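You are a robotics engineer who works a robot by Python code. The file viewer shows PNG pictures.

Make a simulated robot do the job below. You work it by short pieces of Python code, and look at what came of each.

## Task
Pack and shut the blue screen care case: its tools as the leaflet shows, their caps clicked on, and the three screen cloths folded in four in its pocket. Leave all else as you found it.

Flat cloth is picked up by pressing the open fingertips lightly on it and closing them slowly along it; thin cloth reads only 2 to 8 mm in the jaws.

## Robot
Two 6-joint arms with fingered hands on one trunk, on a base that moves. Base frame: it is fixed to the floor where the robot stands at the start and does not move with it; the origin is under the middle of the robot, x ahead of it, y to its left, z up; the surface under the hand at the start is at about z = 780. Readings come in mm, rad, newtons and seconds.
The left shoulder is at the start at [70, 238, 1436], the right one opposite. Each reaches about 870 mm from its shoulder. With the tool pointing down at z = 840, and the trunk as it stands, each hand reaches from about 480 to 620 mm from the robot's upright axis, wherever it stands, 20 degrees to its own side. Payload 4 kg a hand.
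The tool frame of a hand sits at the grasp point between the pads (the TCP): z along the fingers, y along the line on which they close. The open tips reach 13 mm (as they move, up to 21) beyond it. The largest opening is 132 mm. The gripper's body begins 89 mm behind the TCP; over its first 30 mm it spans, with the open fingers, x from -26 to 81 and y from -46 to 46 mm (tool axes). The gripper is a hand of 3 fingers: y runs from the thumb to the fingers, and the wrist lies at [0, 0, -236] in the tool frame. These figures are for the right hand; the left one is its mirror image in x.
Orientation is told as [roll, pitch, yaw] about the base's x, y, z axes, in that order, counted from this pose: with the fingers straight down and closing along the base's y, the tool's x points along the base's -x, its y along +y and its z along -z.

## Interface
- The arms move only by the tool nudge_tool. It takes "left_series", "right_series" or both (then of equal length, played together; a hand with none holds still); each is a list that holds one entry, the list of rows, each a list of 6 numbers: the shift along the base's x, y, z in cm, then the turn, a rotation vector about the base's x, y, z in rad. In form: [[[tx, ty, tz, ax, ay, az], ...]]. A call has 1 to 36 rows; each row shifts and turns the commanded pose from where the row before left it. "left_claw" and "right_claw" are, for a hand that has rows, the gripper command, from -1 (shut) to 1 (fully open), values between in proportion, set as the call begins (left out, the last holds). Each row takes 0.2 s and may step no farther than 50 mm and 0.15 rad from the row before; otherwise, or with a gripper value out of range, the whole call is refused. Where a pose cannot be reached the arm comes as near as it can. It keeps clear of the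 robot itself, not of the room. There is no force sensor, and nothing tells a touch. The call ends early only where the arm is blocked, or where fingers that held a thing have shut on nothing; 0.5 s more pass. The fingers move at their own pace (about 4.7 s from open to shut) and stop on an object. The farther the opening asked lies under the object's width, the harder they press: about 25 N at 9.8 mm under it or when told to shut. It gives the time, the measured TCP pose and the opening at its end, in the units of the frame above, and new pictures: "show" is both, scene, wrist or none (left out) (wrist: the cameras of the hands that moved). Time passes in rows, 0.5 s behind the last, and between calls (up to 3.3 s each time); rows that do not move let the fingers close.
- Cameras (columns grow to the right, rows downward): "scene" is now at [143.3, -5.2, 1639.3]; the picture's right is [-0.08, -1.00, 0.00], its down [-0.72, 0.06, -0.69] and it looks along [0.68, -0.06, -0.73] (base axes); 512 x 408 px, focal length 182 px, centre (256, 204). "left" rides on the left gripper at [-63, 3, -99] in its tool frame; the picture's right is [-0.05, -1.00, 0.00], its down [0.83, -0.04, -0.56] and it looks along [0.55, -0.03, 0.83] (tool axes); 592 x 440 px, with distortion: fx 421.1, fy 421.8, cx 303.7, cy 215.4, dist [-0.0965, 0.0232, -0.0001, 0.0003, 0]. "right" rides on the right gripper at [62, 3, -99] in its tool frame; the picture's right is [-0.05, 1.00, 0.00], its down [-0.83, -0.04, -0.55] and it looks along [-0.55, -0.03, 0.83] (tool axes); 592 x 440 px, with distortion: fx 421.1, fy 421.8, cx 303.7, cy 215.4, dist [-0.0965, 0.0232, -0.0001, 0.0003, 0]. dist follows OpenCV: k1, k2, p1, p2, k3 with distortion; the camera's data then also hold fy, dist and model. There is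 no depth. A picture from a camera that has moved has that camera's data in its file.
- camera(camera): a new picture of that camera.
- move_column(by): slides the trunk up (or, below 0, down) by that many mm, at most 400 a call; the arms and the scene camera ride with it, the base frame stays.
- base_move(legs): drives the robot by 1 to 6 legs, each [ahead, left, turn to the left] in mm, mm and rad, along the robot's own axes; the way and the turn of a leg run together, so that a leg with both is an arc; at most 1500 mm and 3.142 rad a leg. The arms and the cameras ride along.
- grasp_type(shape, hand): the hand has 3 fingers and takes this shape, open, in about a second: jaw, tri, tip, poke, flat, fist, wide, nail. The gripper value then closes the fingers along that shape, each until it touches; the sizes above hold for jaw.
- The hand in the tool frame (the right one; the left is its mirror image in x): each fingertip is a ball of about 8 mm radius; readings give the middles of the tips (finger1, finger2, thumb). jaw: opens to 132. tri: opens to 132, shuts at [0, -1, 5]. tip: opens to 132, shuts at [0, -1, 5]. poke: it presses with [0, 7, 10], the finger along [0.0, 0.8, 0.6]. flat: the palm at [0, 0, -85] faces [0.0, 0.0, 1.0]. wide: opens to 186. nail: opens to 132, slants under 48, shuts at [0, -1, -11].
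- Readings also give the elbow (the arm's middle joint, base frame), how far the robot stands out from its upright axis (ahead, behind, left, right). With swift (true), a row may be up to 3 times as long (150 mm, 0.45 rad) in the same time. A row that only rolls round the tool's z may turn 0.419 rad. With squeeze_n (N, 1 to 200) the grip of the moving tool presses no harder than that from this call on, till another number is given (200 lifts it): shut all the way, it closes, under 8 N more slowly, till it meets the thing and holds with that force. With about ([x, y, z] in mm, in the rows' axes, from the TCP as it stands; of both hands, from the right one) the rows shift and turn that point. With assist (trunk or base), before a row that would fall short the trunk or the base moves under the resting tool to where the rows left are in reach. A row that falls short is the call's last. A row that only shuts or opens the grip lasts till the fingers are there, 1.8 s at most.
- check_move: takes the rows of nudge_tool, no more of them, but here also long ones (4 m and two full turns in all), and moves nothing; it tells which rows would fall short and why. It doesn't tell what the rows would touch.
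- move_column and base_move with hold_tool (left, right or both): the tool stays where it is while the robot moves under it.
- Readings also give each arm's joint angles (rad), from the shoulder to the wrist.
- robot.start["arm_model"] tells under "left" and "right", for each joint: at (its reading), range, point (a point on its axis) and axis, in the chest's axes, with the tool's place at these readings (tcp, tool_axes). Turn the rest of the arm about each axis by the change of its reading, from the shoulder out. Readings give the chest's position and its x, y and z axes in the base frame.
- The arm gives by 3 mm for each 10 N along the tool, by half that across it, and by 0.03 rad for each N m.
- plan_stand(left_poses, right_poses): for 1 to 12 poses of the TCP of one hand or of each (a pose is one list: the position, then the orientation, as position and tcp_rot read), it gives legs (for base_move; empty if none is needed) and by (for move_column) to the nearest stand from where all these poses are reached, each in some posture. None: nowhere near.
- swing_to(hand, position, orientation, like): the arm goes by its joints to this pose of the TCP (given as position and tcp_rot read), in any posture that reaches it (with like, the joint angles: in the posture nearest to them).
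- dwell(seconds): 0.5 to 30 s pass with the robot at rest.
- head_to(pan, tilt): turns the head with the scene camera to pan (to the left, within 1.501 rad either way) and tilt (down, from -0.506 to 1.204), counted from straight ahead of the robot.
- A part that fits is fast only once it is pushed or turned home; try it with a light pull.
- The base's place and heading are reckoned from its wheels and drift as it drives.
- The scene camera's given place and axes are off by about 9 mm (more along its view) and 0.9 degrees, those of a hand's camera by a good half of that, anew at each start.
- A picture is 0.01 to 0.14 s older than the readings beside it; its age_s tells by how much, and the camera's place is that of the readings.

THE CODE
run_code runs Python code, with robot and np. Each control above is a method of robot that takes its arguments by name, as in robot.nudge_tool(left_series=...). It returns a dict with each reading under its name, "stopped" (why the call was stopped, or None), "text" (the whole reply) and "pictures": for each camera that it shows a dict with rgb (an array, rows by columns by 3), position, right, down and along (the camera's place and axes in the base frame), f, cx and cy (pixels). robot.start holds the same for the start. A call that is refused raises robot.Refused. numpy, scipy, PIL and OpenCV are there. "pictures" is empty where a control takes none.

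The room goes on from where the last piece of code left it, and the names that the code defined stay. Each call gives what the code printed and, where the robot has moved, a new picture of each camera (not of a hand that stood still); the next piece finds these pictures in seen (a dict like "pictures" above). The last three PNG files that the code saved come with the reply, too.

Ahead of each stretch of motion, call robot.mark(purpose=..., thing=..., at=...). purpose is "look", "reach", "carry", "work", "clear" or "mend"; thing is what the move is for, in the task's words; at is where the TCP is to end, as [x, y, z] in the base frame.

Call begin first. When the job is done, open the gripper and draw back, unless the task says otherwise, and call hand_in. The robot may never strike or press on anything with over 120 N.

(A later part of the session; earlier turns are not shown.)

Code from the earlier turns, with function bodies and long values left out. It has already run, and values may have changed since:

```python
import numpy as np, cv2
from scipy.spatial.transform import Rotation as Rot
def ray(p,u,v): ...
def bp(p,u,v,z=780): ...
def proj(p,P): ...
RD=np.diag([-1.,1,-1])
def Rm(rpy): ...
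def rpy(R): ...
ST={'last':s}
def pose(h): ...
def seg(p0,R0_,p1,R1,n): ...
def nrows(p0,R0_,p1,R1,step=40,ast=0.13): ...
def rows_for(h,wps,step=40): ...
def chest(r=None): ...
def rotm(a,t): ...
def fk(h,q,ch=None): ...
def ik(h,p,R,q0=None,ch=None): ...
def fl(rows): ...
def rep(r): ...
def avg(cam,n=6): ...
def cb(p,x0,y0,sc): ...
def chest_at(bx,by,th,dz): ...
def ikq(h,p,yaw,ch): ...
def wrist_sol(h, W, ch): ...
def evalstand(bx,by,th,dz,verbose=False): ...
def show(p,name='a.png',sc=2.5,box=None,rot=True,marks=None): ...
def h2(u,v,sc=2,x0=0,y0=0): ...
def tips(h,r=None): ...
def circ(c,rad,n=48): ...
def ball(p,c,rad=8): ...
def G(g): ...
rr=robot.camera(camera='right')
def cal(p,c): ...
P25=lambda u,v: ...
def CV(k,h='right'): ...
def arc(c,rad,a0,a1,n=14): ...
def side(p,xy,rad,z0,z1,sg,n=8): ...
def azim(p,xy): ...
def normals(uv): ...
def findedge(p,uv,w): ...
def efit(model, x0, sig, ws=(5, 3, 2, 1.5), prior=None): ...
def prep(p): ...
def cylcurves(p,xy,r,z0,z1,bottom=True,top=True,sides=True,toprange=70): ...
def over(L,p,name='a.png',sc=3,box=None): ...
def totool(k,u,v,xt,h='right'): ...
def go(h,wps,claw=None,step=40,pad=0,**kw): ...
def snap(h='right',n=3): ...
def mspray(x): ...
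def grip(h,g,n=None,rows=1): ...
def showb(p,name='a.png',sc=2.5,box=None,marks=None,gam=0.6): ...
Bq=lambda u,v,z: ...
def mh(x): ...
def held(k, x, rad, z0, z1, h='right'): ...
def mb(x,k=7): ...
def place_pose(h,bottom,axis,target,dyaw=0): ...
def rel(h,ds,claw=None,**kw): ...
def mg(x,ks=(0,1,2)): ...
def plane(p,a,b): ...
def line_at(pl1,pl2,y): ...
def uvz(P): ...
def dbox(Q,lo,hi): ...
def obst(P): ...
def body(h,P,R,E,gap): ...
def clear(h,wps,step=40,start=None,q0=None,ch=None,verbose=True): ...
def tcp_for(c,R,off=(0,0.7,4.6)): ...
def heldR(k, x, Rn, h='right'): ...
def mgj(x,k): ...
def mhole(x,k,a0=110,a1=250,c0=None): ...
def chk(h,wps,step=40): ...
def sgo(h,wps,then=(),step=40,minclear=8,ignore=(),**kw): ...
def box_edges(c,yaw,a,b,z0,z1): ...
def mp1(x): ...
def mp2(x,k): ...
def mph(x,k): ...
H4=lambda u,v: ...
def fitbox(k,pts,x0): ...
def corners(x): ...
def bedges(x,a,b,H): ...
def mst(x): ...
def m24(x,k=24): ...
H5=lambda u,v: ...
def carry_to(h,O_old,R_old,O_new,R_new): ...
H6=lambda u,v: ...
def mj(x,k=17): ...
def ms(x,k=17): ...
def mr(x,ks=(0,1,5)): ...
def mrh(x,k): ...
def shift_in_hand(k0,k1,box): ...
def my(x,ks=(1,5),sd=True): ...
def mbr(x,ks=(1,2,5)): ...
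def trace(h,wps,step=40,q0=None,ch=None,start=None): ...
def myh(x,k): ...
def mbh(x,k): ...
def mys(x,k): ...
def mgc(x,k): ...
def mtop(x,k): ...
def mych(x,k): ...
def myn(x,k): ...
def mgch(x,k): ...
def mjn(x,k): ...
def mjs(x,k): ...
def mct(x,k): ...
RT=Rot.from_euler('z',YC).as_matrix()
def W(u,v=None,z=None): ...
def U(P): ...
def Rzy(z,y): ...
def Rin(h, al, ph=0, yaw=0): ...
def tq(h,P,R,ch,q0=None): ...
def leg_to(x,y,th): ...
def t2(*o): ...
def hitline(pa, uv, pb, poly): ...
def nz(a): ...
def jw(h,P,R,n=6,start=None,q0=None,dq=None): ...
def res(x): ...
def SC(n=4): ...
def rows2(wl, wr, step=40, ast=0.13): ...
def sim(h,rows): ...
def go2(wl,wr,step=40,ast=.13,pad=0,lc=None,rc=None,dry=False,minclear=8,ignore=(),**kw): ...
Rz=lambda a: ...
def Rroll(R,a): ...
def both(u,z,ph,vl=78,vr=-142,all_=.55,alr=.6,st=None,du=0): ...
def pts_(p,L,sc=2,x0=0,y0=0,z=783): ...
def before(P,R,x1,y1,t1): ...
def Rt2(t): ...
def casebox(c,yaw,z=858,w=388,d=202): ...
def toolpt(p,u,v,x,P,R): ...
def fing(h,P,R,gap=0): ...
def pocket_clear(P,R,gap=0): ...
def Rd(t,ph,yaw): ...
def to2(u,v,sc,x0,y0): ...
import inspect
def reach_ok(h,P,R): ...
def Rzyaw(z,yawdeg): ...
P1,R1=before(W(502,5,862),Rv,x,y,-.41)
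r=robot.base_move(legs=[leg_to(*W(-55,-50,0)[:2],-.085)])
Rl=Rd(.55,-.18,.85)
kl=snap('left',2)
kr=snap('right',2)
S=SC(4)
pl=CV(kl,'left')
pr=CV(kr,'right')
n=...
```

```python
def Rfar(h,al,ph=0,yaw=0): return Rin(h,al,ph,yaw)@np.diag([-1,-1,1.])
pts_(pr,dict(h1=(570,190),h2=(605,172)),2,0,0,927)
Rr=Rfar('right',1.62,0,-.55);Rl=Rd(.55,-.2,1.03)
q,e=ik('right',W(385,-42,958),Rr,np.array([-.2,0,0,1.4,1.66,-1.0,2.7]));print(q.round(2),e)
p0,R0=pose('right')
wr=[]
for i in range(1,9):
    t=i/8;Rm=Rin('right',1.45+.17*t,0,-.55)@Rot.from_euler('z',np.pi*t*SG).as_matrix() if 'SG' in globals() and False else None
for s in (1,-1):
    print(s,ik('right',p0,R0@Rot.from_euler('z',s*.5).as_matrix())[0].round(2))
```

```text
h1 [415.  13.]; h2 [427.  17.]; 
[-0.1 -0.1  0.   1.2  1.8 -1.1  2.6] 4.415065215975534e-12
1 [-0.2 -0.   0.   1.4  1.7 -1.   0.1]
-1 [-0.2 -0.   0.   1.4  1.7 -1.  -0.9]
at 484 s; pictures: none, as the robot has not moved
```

```python
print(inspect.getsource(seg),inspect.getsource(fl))
def rollrows(h,ang,n=None):
    p0,R0=pose(h);n=n or int(np.ceil(abs(ang)/.4))
    return [[0,0,0,*(R0[:,2]*ang/n)] for _ in range(n)],p0,R0@Rot.from_euler('z',ang).as_matrix()
rr,p1,R1=rollrows('right',np.pi)
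Pr=W(384,-44,958);n=nrows(p1,R1,Pr,Rr,16,.1);rr+=seg(p1,R1,Pr,Rr,n)
pl0,Rl0=pose('left');ll=seg(pl0,Rl0,W(455,56,1078),Rl,7);ll+=[[0]*6]*(len(rr)-len(ll))
print(len(rr),rr[0],rr[-1])
print(robot.check_move(left_series=fl(ll),right_series=fl(rr))['text'][:500])
```

```text
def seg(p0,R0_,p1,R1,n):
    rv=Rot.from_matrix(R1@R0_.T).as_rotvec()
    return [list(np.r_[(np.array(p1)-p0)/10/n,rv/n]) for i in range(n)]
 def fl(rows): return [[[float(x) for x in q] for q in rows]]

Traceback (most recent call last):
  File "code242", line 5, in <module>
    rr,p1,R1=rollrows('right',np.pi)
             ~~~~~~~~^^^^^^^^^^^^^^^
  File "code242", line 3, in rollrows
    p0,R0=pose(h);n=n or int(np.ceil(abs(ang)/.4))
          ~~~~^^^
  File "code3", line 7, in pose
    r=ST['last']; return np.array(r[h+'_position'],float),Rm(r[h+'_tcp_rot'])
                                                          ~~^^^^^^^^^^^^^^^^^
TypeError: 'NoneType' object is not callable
at 484 s; pictures: none, as the robot has not moved
```

```python
import types,dis
g=globals();used={}
def names(c):
    s={i.argval for i in dis.get_instructions(c) if i.opname=='LOAD_GLOBAL'}
    for k in c.co_consts:
        if isinstance(k,types.CodeType): s|=names(k)
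    return s
for n,f in list(g.items()):
    if isinstance(f,types.FunctionType) and f.__globals__ is g:
        for k in names(f.__code__):
            if k in g and not isinstance(g[k],(types.FunctionType,types.ModuleType,type)): used.setdefault(k,[]).append(n)
for k,v_ in used.items(): print(k,type(g[k]).__name__,v_[:8])
```

```text
S0 dict ['b5']
RD ndarray ['rpy']
ST dict ['pose', 'chest', 'ik', 'rep', 'tips', 'snap', 'clear', 'trace']
Rm NoneType ['pose', 'rows_for', 'ikq', 'tips', 'totool', 'held', 'heldR']
CMD dict ['rows_for', 'chk', 'go', 'clear', 'trace']
robot Robot ['chk', 'go', 'avg', 'grip', 'rel', 'go2', 'reach_ok']
AM dict ['fk', 'ik', 'wrist_sol']
JI list ['fk', 'ik', 'trace', 'f', 'tq', 'go2']
T ndarray ['evalstand']
CAL dict ['CV', 'SC']
V dict ['CV', 'snap', 'shift_in_hand', 't2']
RR dict ['totool', 'snap', 'held', 'heldR']
p NoneType ['Bq']
EV ndarray ['uvz']
EU ndarray ['uvz']
CO ndarray ['obst']
OB dict ['obst']
Rn ndarray ['mgj', 'mph', 'mrh', 'myh', 'mbh', 'mych', 'mgch']
xs ndarray ['m24']
HC float64 ['mych']
xyc ndarray ['mych']
RT ndarray ['W', 'U', 'Rzy', 'Rd']
PK dict ['pocket_clear']
at 484 s; pictures: none, as the robot has not moved
```

```python
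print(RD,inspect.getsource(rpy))
def Rm(r): return Rot.from_euler('xyz',r).as_matrix()@RD
print(np.abs(pose('right')[1]-Rin('right',1.45,0,-.55)).max(),np.abs(pose('left')[1]-Rd(.55,-.18,.85)).max())
rr,p1_,R1_=rollrows('right',np.pi)
Pr=W(384,-44,958);n=nrows(p1_,R1_,Pr,Rr,16,.1);rr+=seg(p1_,R1_,Pr,Rr,n)
pl0,Rl0=pose('left');ll=seg(pl0,Rl0,W(455,56,1078),Rl,7);ll+=[[0]*6]*(len(rr)-len(ll))
print(len(rr),np.round(rr[0],2),np.round(rr[-1],2))
print(robot.check_move(left_series=fl(ll),right_series=fl(rr))['text'][:500])
```

```text
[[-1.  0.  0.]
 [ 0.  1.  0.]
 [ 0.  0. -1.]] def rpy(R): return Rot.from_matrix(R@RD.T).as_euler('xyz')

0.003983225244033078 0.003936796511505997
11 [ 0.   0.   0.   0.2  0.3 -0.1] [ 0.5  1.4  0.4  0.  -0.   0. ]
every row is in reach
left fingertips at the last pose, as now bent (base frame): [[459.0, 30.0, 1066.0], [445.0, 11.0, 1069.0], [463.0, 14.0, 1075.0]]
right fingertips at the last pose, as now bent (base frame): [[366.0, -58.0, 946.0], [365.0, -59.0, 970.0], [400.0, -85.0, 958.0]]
at 484 s; pictures: scene
```

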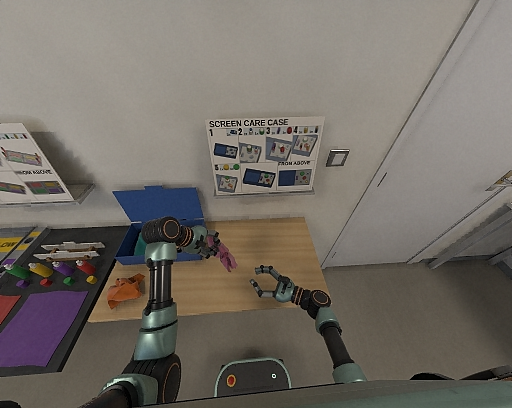

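```python
robot.mark(purpose='mend',thing='pink screen cloth: reach a single corner with the right hand',at=Pr.tolist())
r=robot.nudge_tool(left_series=fl(ll+[[0]*6]*2),right_series=fl(rr+[[0]*6]*2),right_claw=G(18));rep(r)
kl=snap('left',1);kr=snap('right',1);S=SC(2);print(kl,kr);showb(CV(kl,'left'),'a.png',1.5);showb(CV(kr,'right'),'b.png',2);showb(S,'c.png',14,(205,235,275,305))
```

```text
left [458.4, 18.4, 1076.9] [-0.551, 0.201, 0.944] gap 0.0 | right [380.0, -75.6, 958.2] [3.136, -1.52, -2.206] gap 17.6 | t 486.6 stopped None
191 192
at 487 s; pictures: scene, right, left, a.png, b.png, c.png
```

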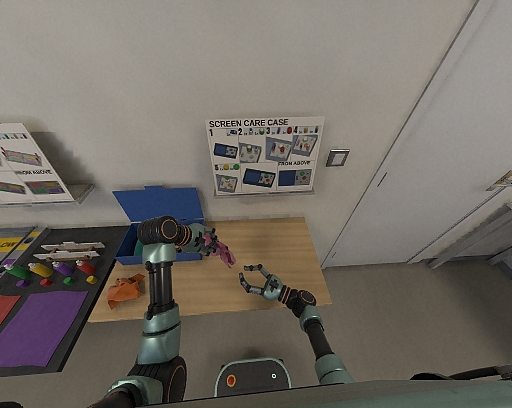

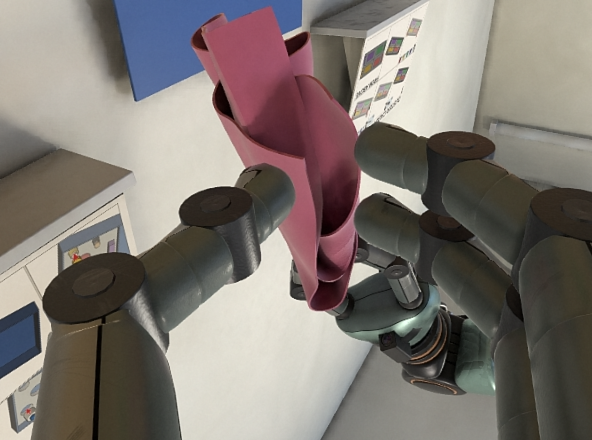

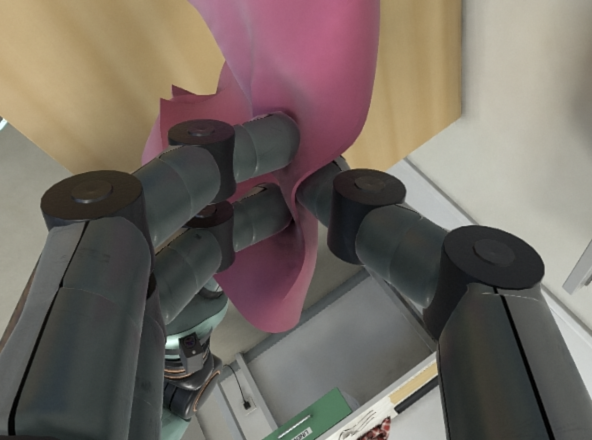

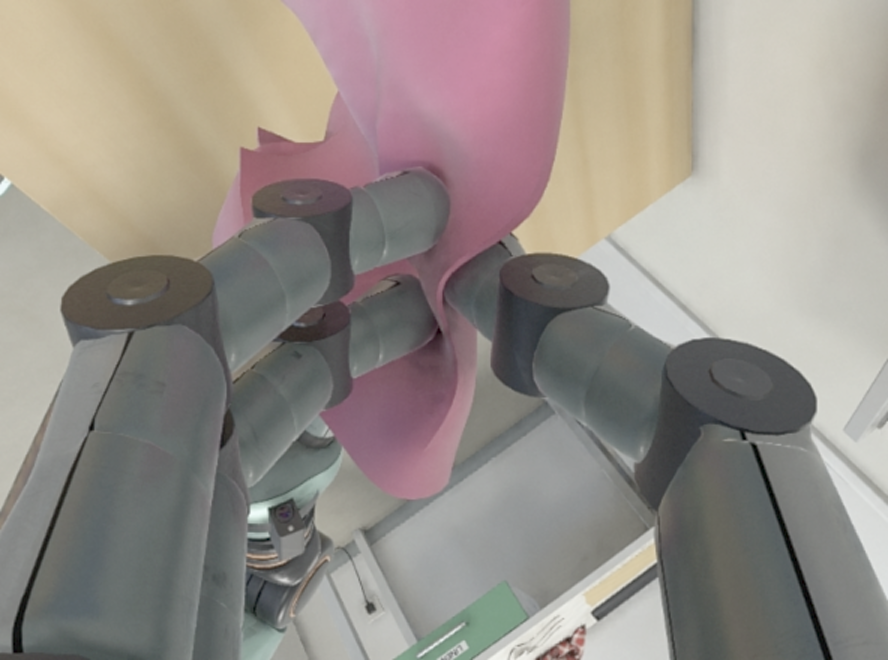

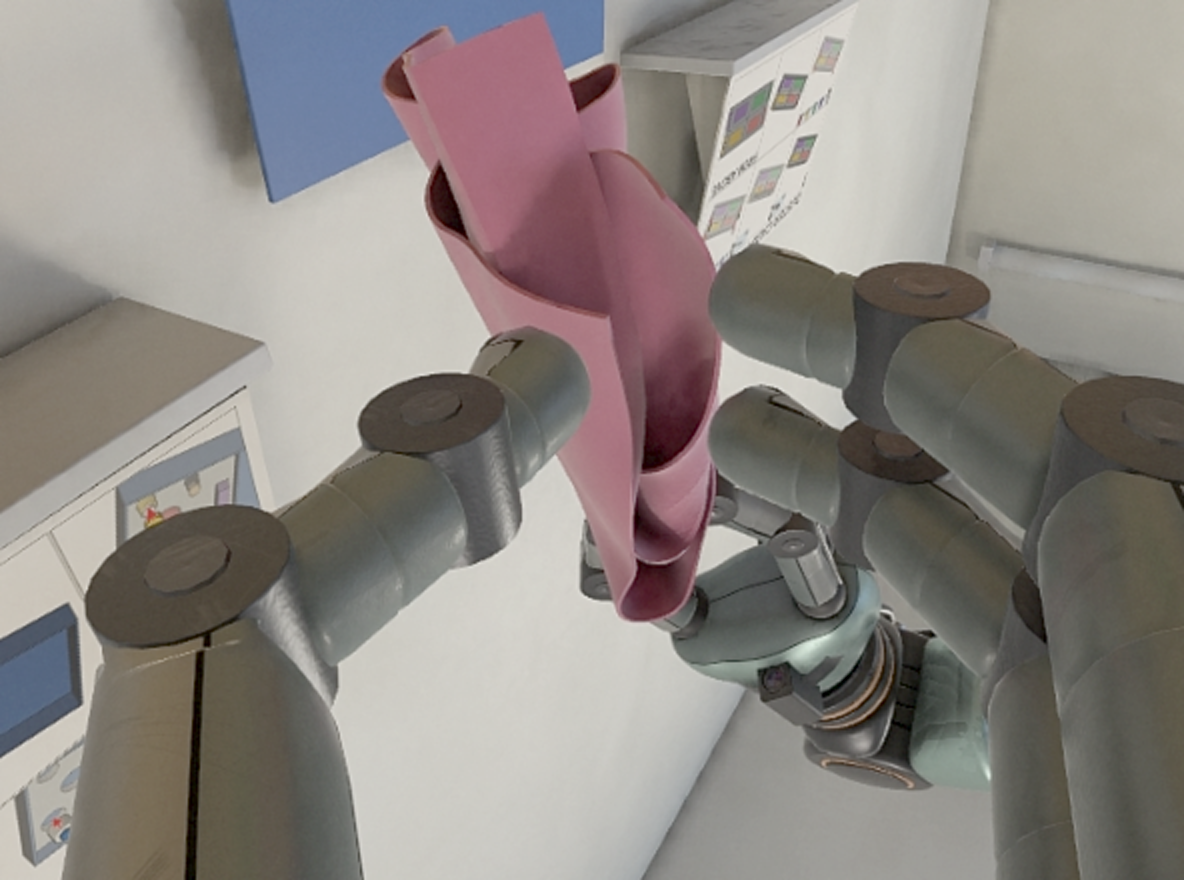

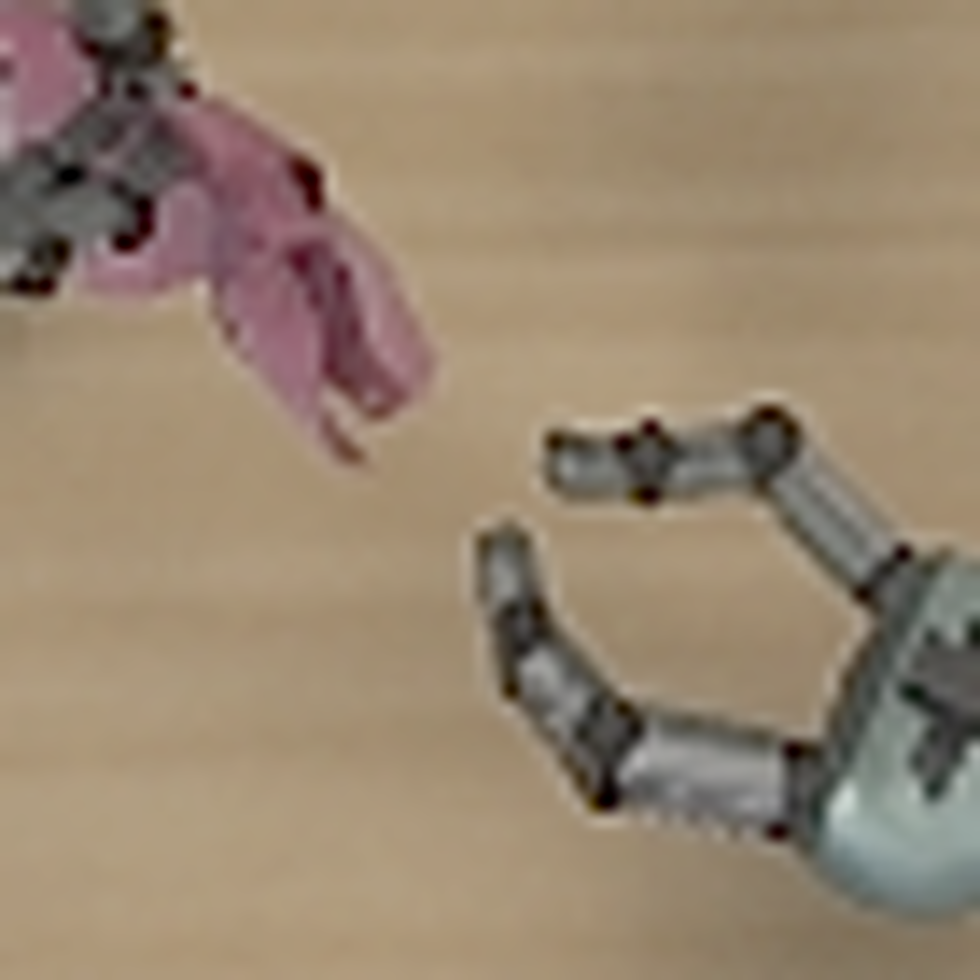

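```python
kl=snap('left',2);kr=snap('right',2);S=SC(4);print(kl,kr);pl=CV(kl,'left');pr=CV(kr,'right')
showb(pr,'b.png',5,(200,0,400,240),gam=.55);showb(S,'c.png',24,(212,240,252,280));showb(pl,'a.png',6,(130,50,270,190),gam=.5)
```

```text
193 194
at 487 s; pictures: b.png, c.png, a.png
```

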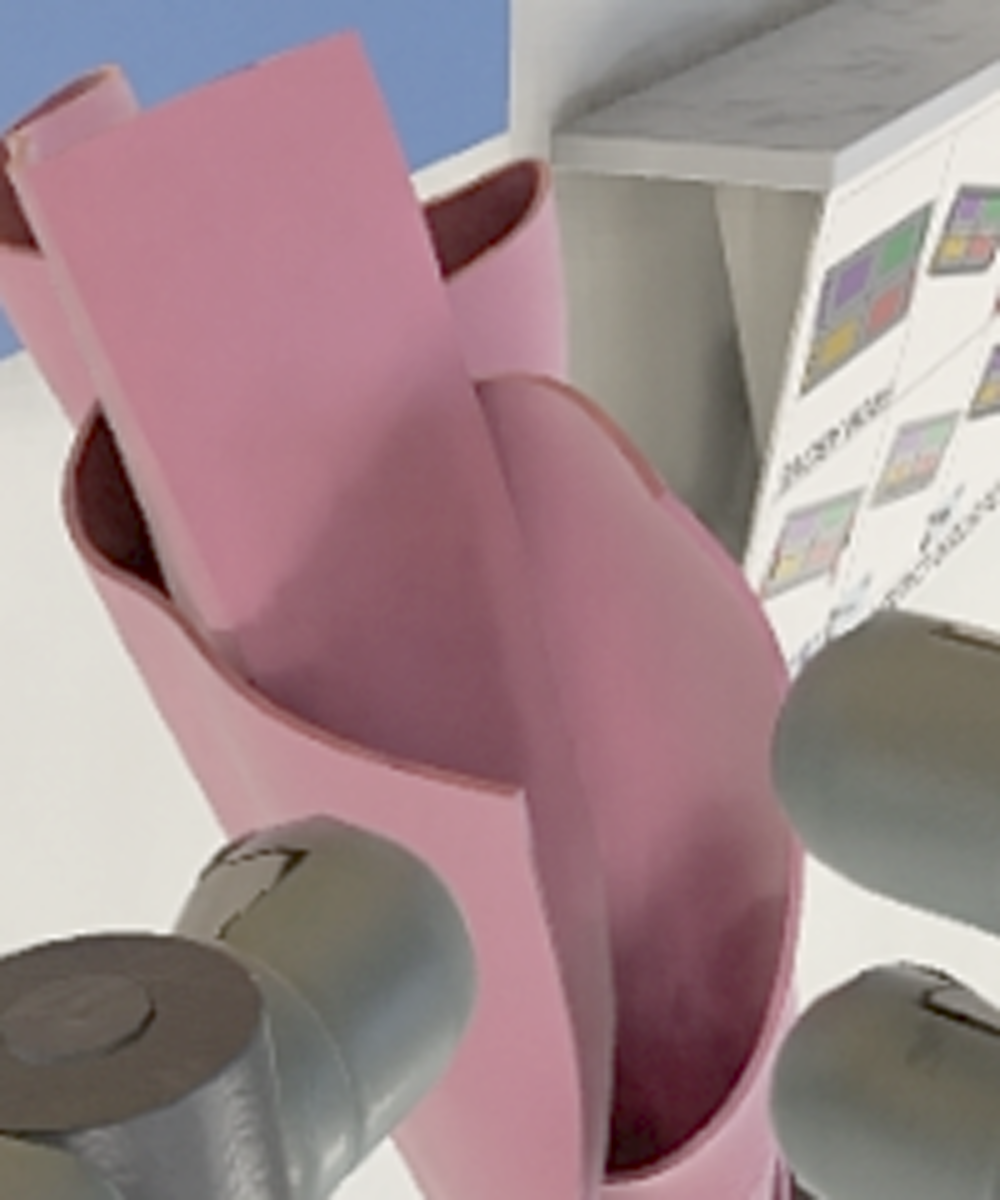

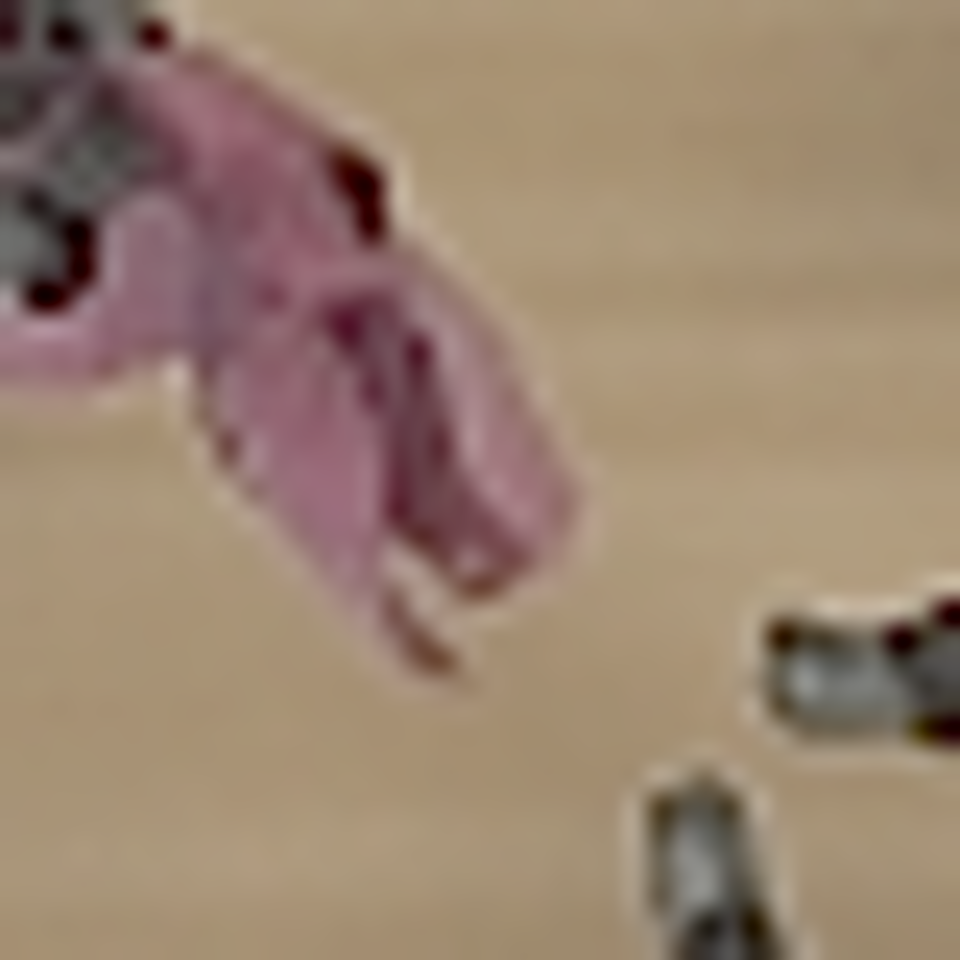

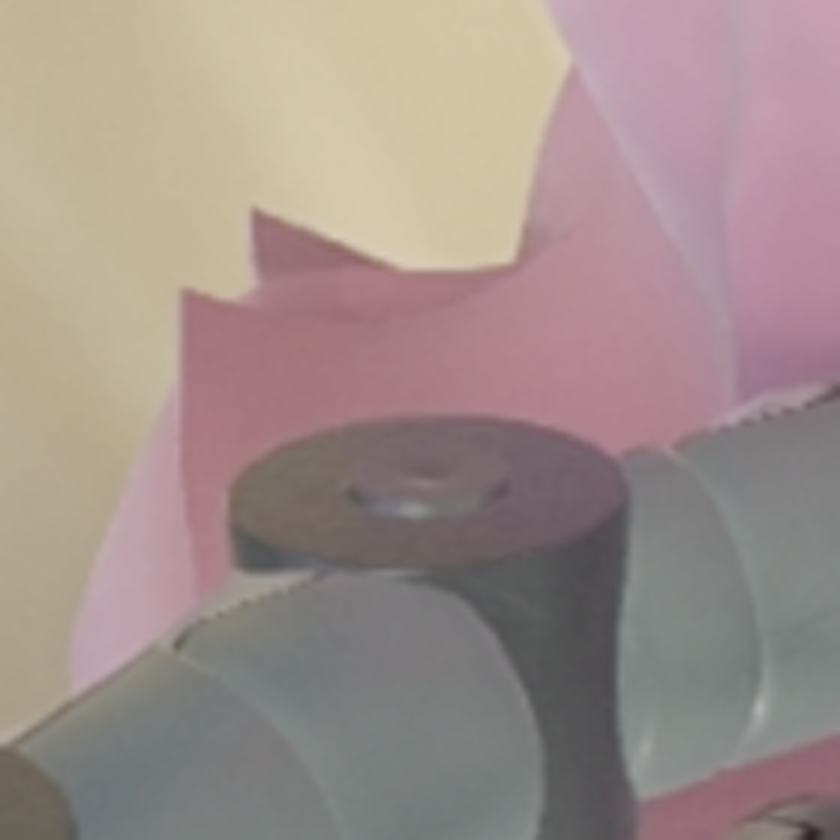

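```python
Pq,Rq=pose('right')
def tl(X): return (Rq.T@(W(*X)-Pq)).round(1)
Lb=t2((kr,*to2(663,495,5,200,0)),(S,*to2(475,685,24,212,240)));print('Lb',Lb,tl(Lb[0]))
Rb=t2((kr,*to2(357,30,5,200,0)),(kl,*to2(252,205,6,130,50)));print('Rb',Rb,tl(Rb[0]))
for s_ in ((460,598),(500,600),(530,580)):
    Rt_=t2((kr,*to2(522,793,5,200,0)),(S,*to2(*s_,24,212,240)));print('Rt',Rt_,tl(Rt_[0]))
for uv in ((610,425),(550,380),(480,380)):
    X=U(bp(pr,*h2(*uv,5,200,0),Lb[0][2]));print('hem',X.round(),tl(X))
sp=[to2(a,b,24,212,240) for a,b in [(475,685),(420,660),(385,590),(385,500),(385,420),(350,360)]]
for uv in ((745,575),(785,680),(802,850)):
    X=hitline(pr,to2(*uv,5,200,0),S,sp);print('edge',X,tl(X[0]))
o,d=ray(pr,*h2(470,380,5,200,0))
for zz in (940,950,960): X=U(o+d*(zz-o[2])/d[2]);print('Rb edge?',X.round(),tl(X))
```

```text
Lb (array([410. ,   6.3, 951.7]), [0.7, 0.7]) [ 9.4  5.7 56.1]
Rb (array([438.7,  12.7, 920.5]), [0.1, 0.1]) [ 41.6 -15.2  75.1]
Rt (array([417.4,   3.6, 976.1]), [4.1, 4.1]) [-14.9  -2.   59. ]
Rt (array([416.1,  -1.5, 973.9]), [2.3, 2.3]) [-13.   -3.6  53.8]
Rt (array([417. ,  -4.7, 973.7]), [0.3, 0.3]) [-12.9  -6.   51.6]
hem [421.  19. 952.] [10.2  3.1 72.7]
hem [432.  27. 952.] [10.8 -1.6 85.1]
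hem [437.  25. 952.] [10.9 -7.8 86.2]
edge (array([407.2,  16.1, 961.4]), np.float64(2.3)) [ 0.  13.3 63.4]
edge (array([403. ,  15.3, 969.6]), np.float64(2.5)) [-8.3 16.5 60.9]
edge (array([399.7,  12. , 983.3]), np.float64(0.6)) [-22.2  17.5  57. ]
Rb edge? [419.  -5. 940.] [20.8 -7.6 50.3]
Rb edge? [435.  20. 950.] [12.3 -8.5 81.2]
Rb edge? [452.  45. 960.] [  3.9  -9.5 112. ]
at 487 s; pictures: none, as the robot has not moved
```

```python
Pa=Pq+Rq@[-4,21,35];Pb=Pq+Rq@[-4,19,70];print(U(Pb))
go2([None,None],[(Pa,Rq,18),(Pb,Rq,10)],dry=True)
```

```text
[405.8  24.5 965.8]
left rows 7 err 0.0 q [0.15, -0.15, 2.0, 0.29, -1.75, 2.76] q1min -0.15 {}
right rows 7 err 0.0 q [-0.09, -0.24, 1.17, 1.69, -1.02, 2.54] q1min -0.24 {}
hands apart 126 right hand would fall short: row 5, 6, 7 (row 5: the arm would meet the robot's body; short by 8.0 mm and 0.0 rad; the last pose is in reach with the trunk moved by 50.0 mm; with assist the robot looks for a place from which the rows are in reach)
left fingertips at the last pose, as now bent (base frame): [[459.0, 30.0, 1066.0], [445.0, 11.0, 1069.0], [463.0, 14.0, 1075.0]]
right fingertips at the last pose, as now bent (base frame): [[396.0, 7.0, 953.0], [395.0, 6.0, 977.0], [423.0, -15.0, 965.0]]
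at 487 s; pictures: scene
```

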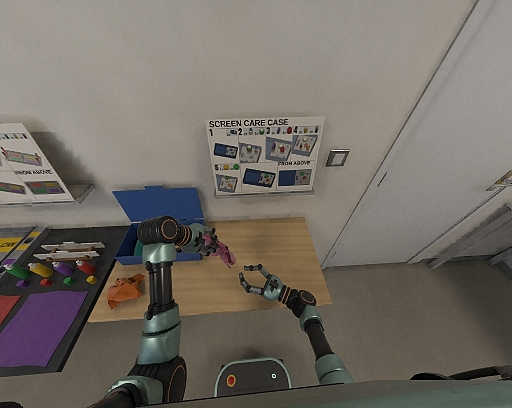

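```python
r=robot.move_column(by=55,hold_tool='both');rep(r)
go2([None,None],[(Pa,Rq,18),(Pb,Rq,10)],dry=True)
kr=snap('right',2);S=SC(3);pr=CV(kr,'right');showb(pr,'b.png',5,(200,0,400,240),gam=.55)
```

```text
left [458.8, 18.7, 1075.9] [-0.548, 0.202, 0.953] gap 0.0 | right [380.1, -75.1, 957.0] [3.142, -1.52, -2.211] gap 17.6 | t 488.0 stopped None
left rows 7 err 0.0 q [0.08, -0.13, 1.9, 0.3, -1.59, 2.72] q1min -0.13 {}
right rows 7 err 0.0 q [0.06, -0.2, 0.8, 1.87, -1.06, 2.28] q1min -0.2 {}
hands apart 125
at 488 s; pictures: scene, b.png
```

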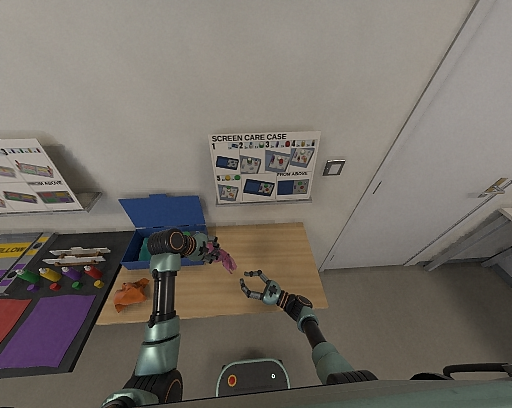

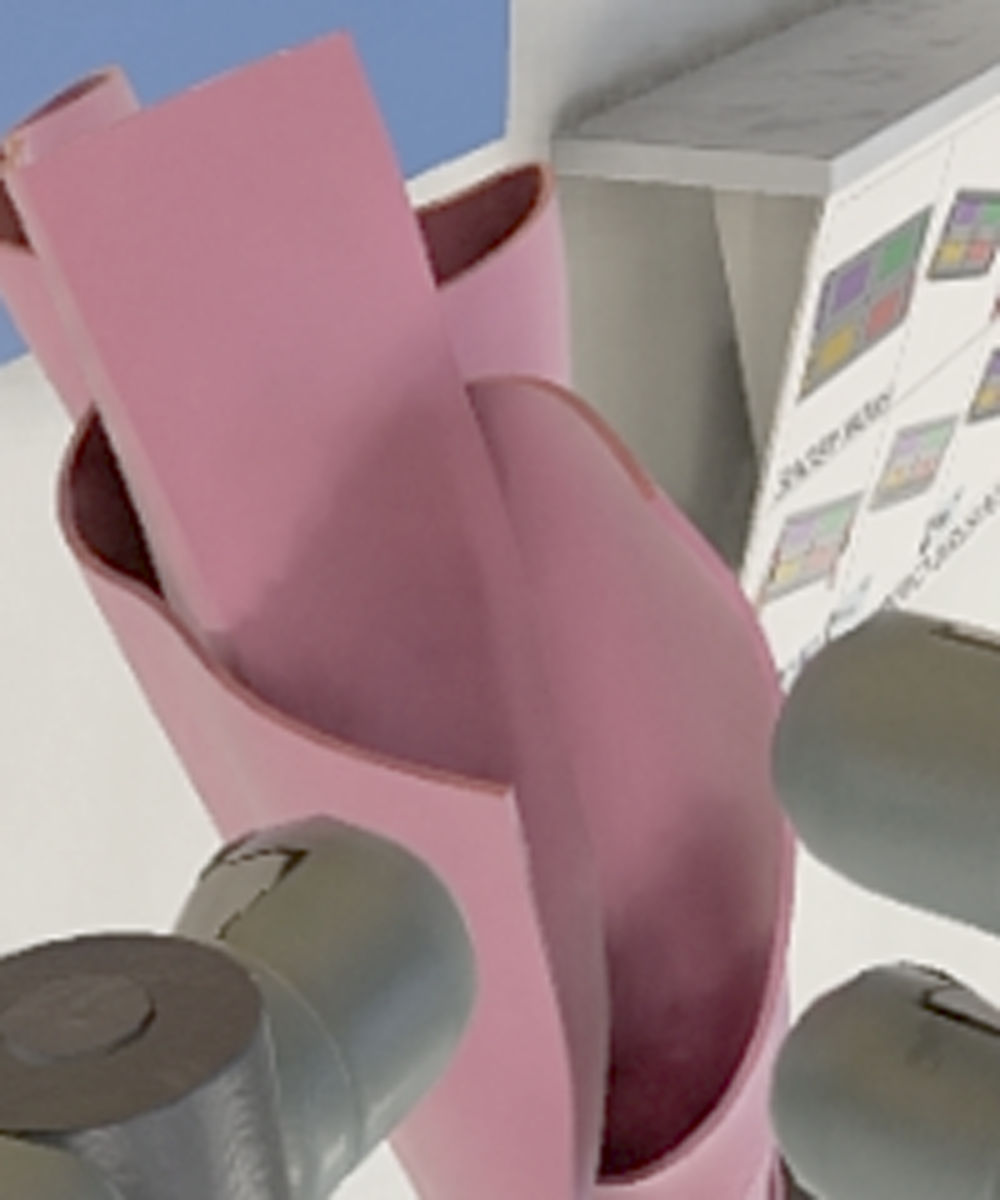

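```python
Pq,Rq=pose('right');Pa=Pq+Rq@[-4,21,35];Pb=Pq+Rq@[-4,18.5,70]
go2([None,None],[(Pa,Rq,18),(Pb,Rq,9)])
kl=snap('left',1);kr=snap('right',1);S=SC(2);print(kl,kr);showb(CV(kr,'right'),'b.png',2);showb(S,'c.png',18,(208,236,262,290))
```

```text
left rows 7 err 0.0 q [0.08, -0.13, 1.9, 0.3, -1.59, 2.72] q1min -0.13 {}
right rows 7 err 0.0 q [0.07, -0.2, 0.79, 1.88, -1.07, 2.27] q1min -0.2 {}
hands apart 126 
left [459.2, 19.1, 1076.7] [-0.55, 0.202, 0.953] gap 0.0 | right [405.3, -10.0, 963.6] [-3.129, -1.524, -2.223] gap 17.6 | t 490.0 stopped None
196 197
at 490 s; pictures: scene, right, b.png, c.png
```

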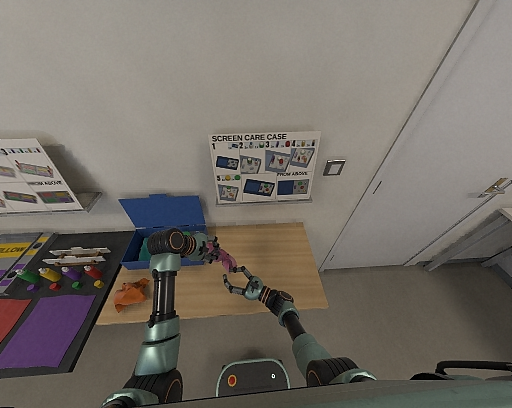

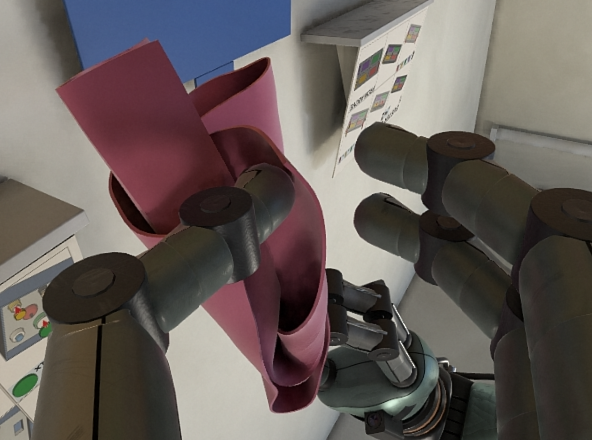

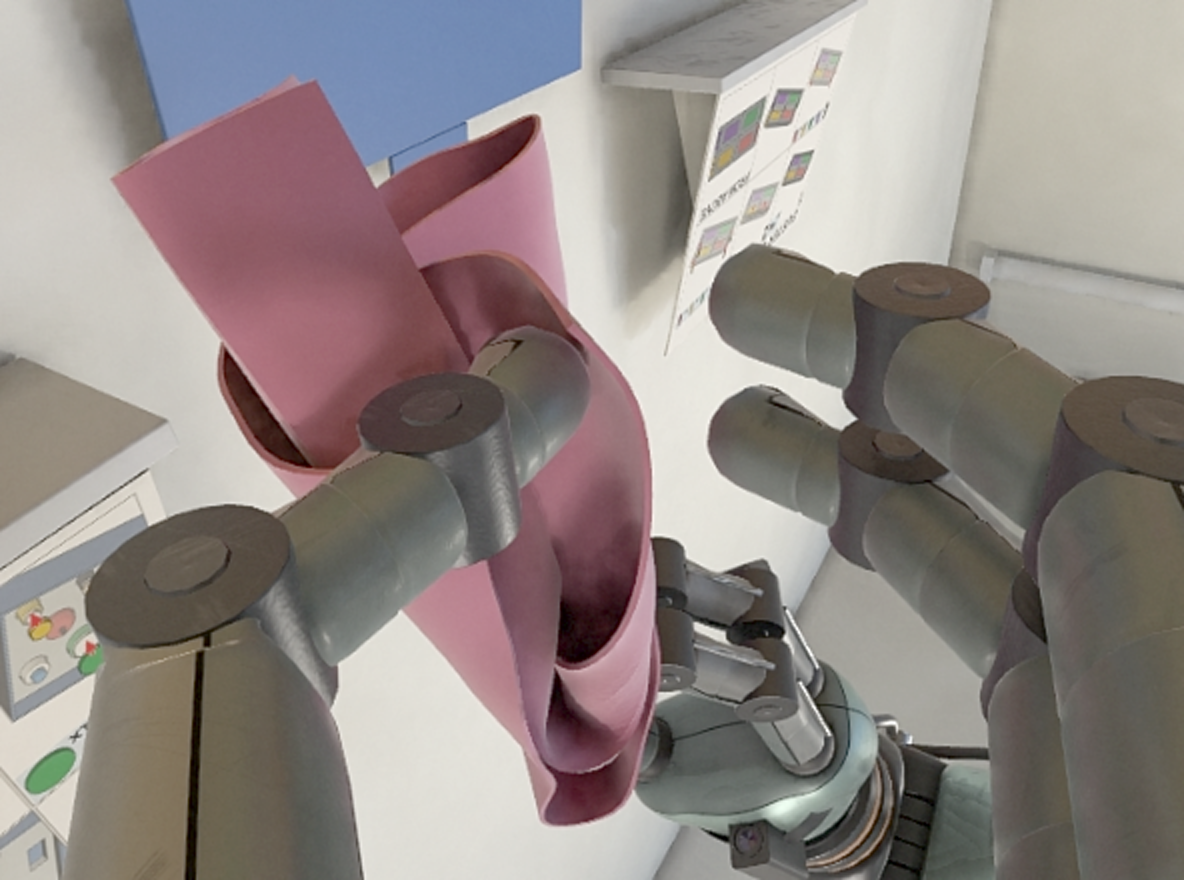

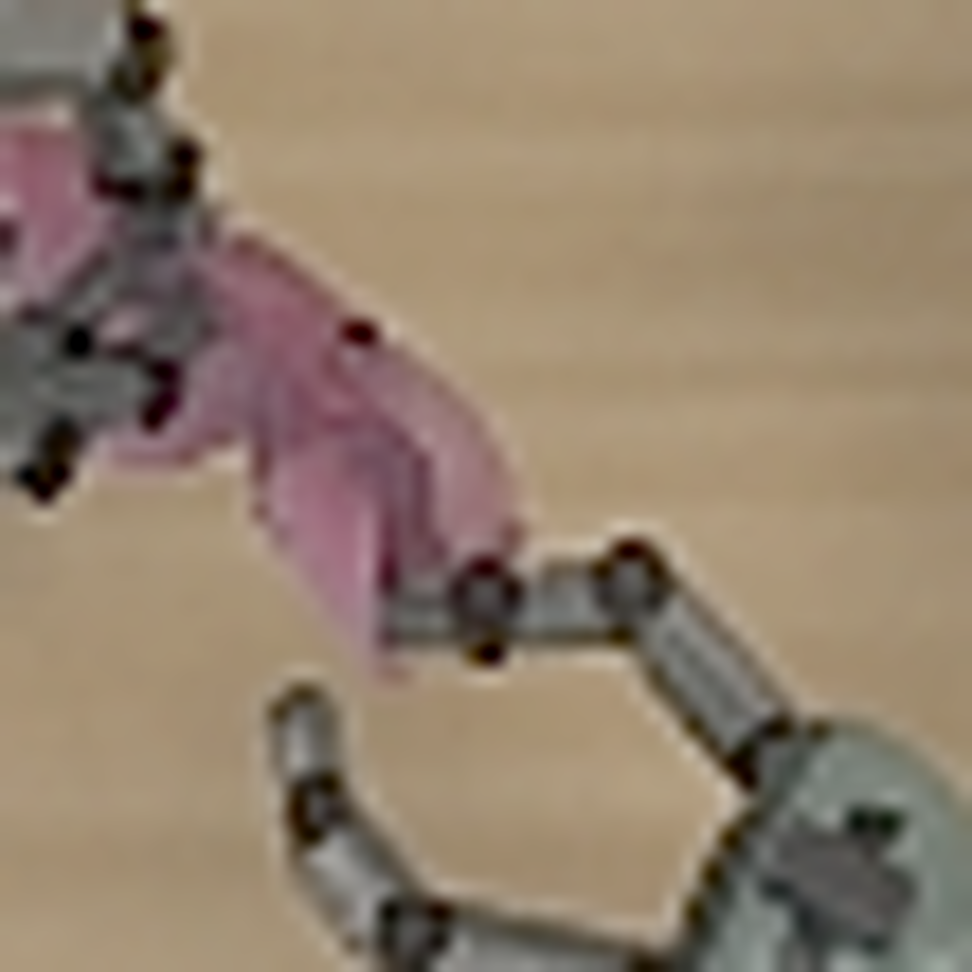

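```python
kr=snap('right',2);S=SC(4);pr=CV(kr,'right');Pq,Rq=pose('right')
showb(pr,'b.png',6,(200,100,380,270),gam=.5);showb(S,'c.png',30,(218,256,250,286))
Lb=t2((kr,572,326),(S,*to2(405,680,18,208,236)));print(Lb,tl(Lb[0]))
o,d=ray(pr,*h2(572,326,2,0,0))
for s_ in (95,100,105,110,115,120): print(s_,(Rq.T@(o+d*s_-Pq)).round(1),((proj(S,o+d*s_)-[218,256]+.5)*30).round())
print([((proj(S,t)-[218,256]+.5)*30).round() for t in tips('right')])
```

```text
(array([413.2,  16.9, 951.5]), [0.5, 0.5]) [ 12.1 -10.3  -1.1]
95 [ 19.5  -8.8 -15.7] [[460. 617.]]
100 [ 17.3  -9.1 -11.2] [[433. 594.]]
105 [15.  -9.4 -6.7] [[405. 570.]]
110 [12.8 -9.7 -2.2] [[378. 546.]]
115 [ 10.5 -10.    2.3] [[351. 523.]]
120 [  8.2 -10.3   6.8] [[323. 499.]]
[array([[225., 692.]]), array([[218., 622.]]), array([[361., 434.]])]
at 490 s; pictures: b.png, c.png
```

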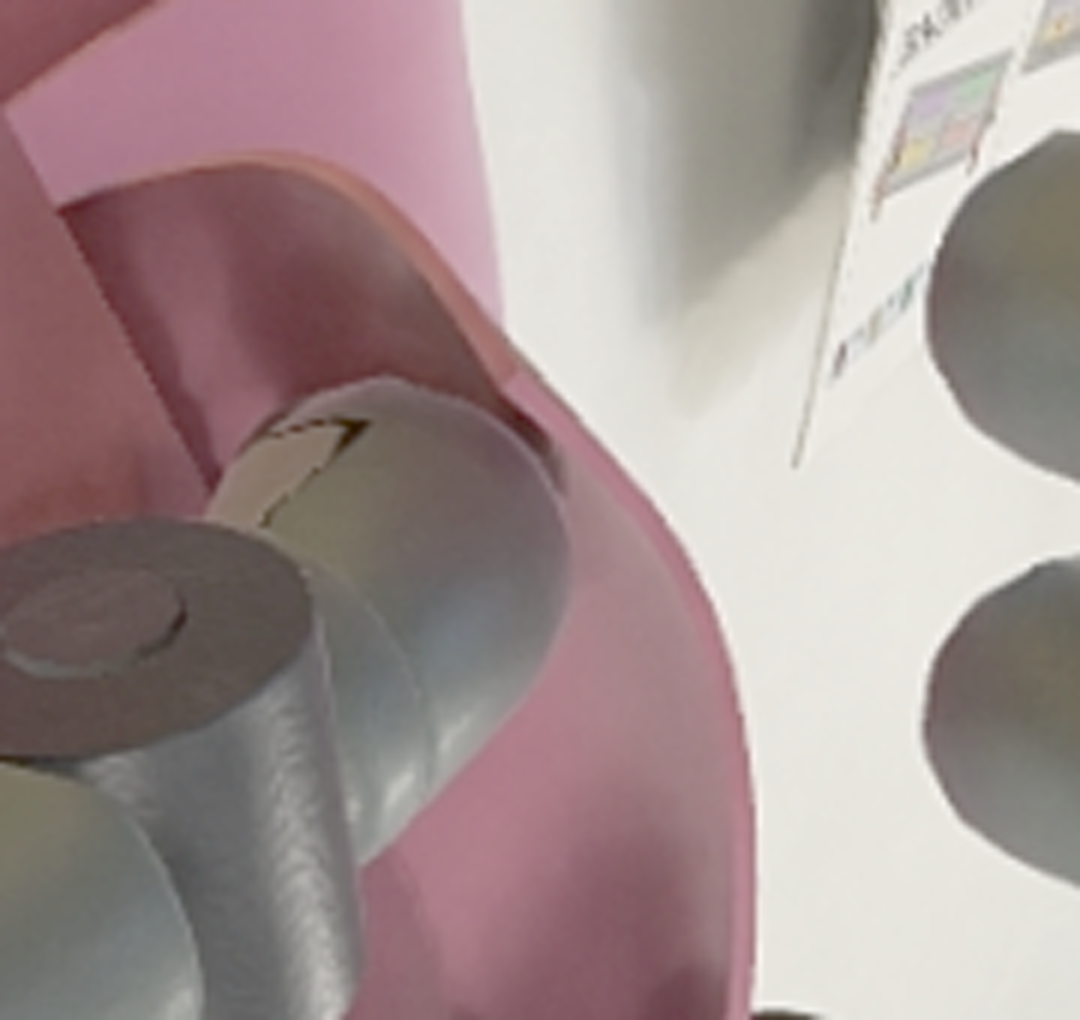

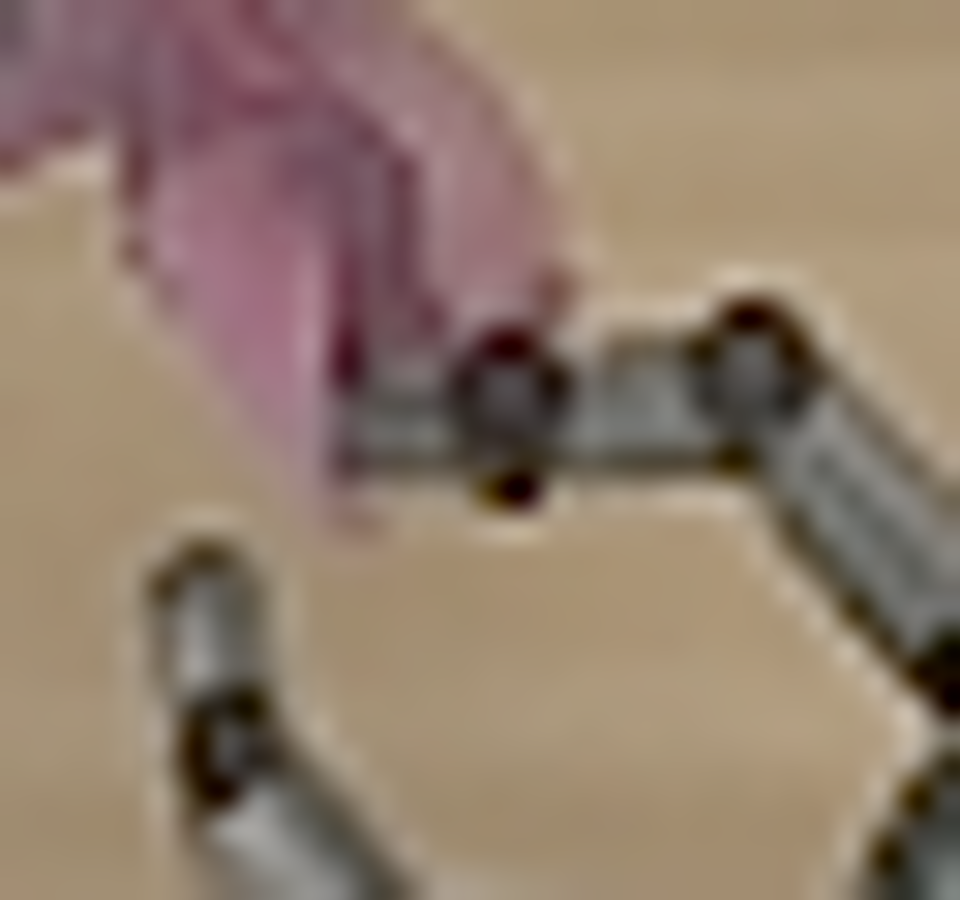

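```python
Pc=Pq+Rq@[-2,5,7];print(U(Pc))
go2([None],[(Pc,Rq,3)],rc=G(12),dry=True)
go2([(pose('left')[0]+RT@[0,-6,0],pose('left')[1])],[(Pc+RT@[0,-6,0],Rq,3)],rc=G(12),dry=True)
```

```text
[404.2  31.3 965.9]
left rows 3 err 0.0 q [0.08, -0.13, 1.91, 0.3, -1.59, 2.72] q1min -0.13 {}
right rows 3 err 0.0 q [0.05, -0.22, 0.81, 1.86, -1.05, 2.28] q1min -0.22 {}
hands apart 123 
left rows 2 err 0.0 q [0.08, -0.15, 1.9, 0.28, -1.59, 2.71] q1min -0.15 {}
right rows 2 err 0.0 q [0.05, -0.21, 0.82, 1.86, -1.06, 2.29] q1min -0.21 {}
hands apart 123
at 490 s; pictures: scene
```

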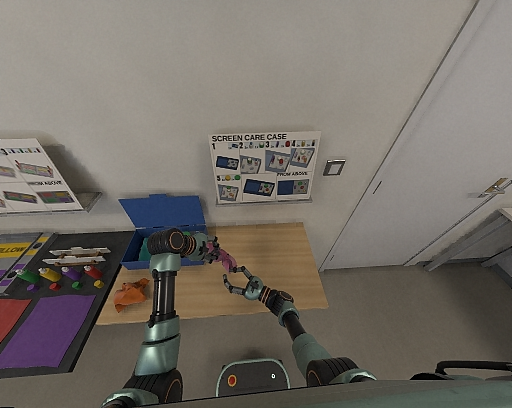

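```python
go2([(pose('left')[0]+RT@[0,-6,0],pose('left')[1])],[(Pc+RT@[0,-5,0],Rq,2.5)],rc=G(12),pad=1)
kr=snap('right',1);S=SC(3);pr=CV(kr,'right');Pq,Rq=pose('right')
showb(pr,'b.png',5,(170,80,410,300),gam=.5);showb(S,'c.png',30,(218,256,250,286))
```

```text
left rows 4 err 0.0 q [0.08, -0.15, 1.9, 0.28, -1.59, 2.71] q1min -0.15 {}
right rows 4 err 0.0 q [0.05, -0.21, 0.82, 1.86, -1.06, 2.29] q1min -0.21 {}
hands apart 123 
left [458.5, 13.0, 1076.9] [-0.55, 0.202, 0.953] gap 0.0 | right [406.3, -10.0, 964.1] [-3.07, -1.525, -2.281] gap 11.5 | t 491.1 stopped None
at 492 s; pictures: scene, right, left, b.png, c.png
```

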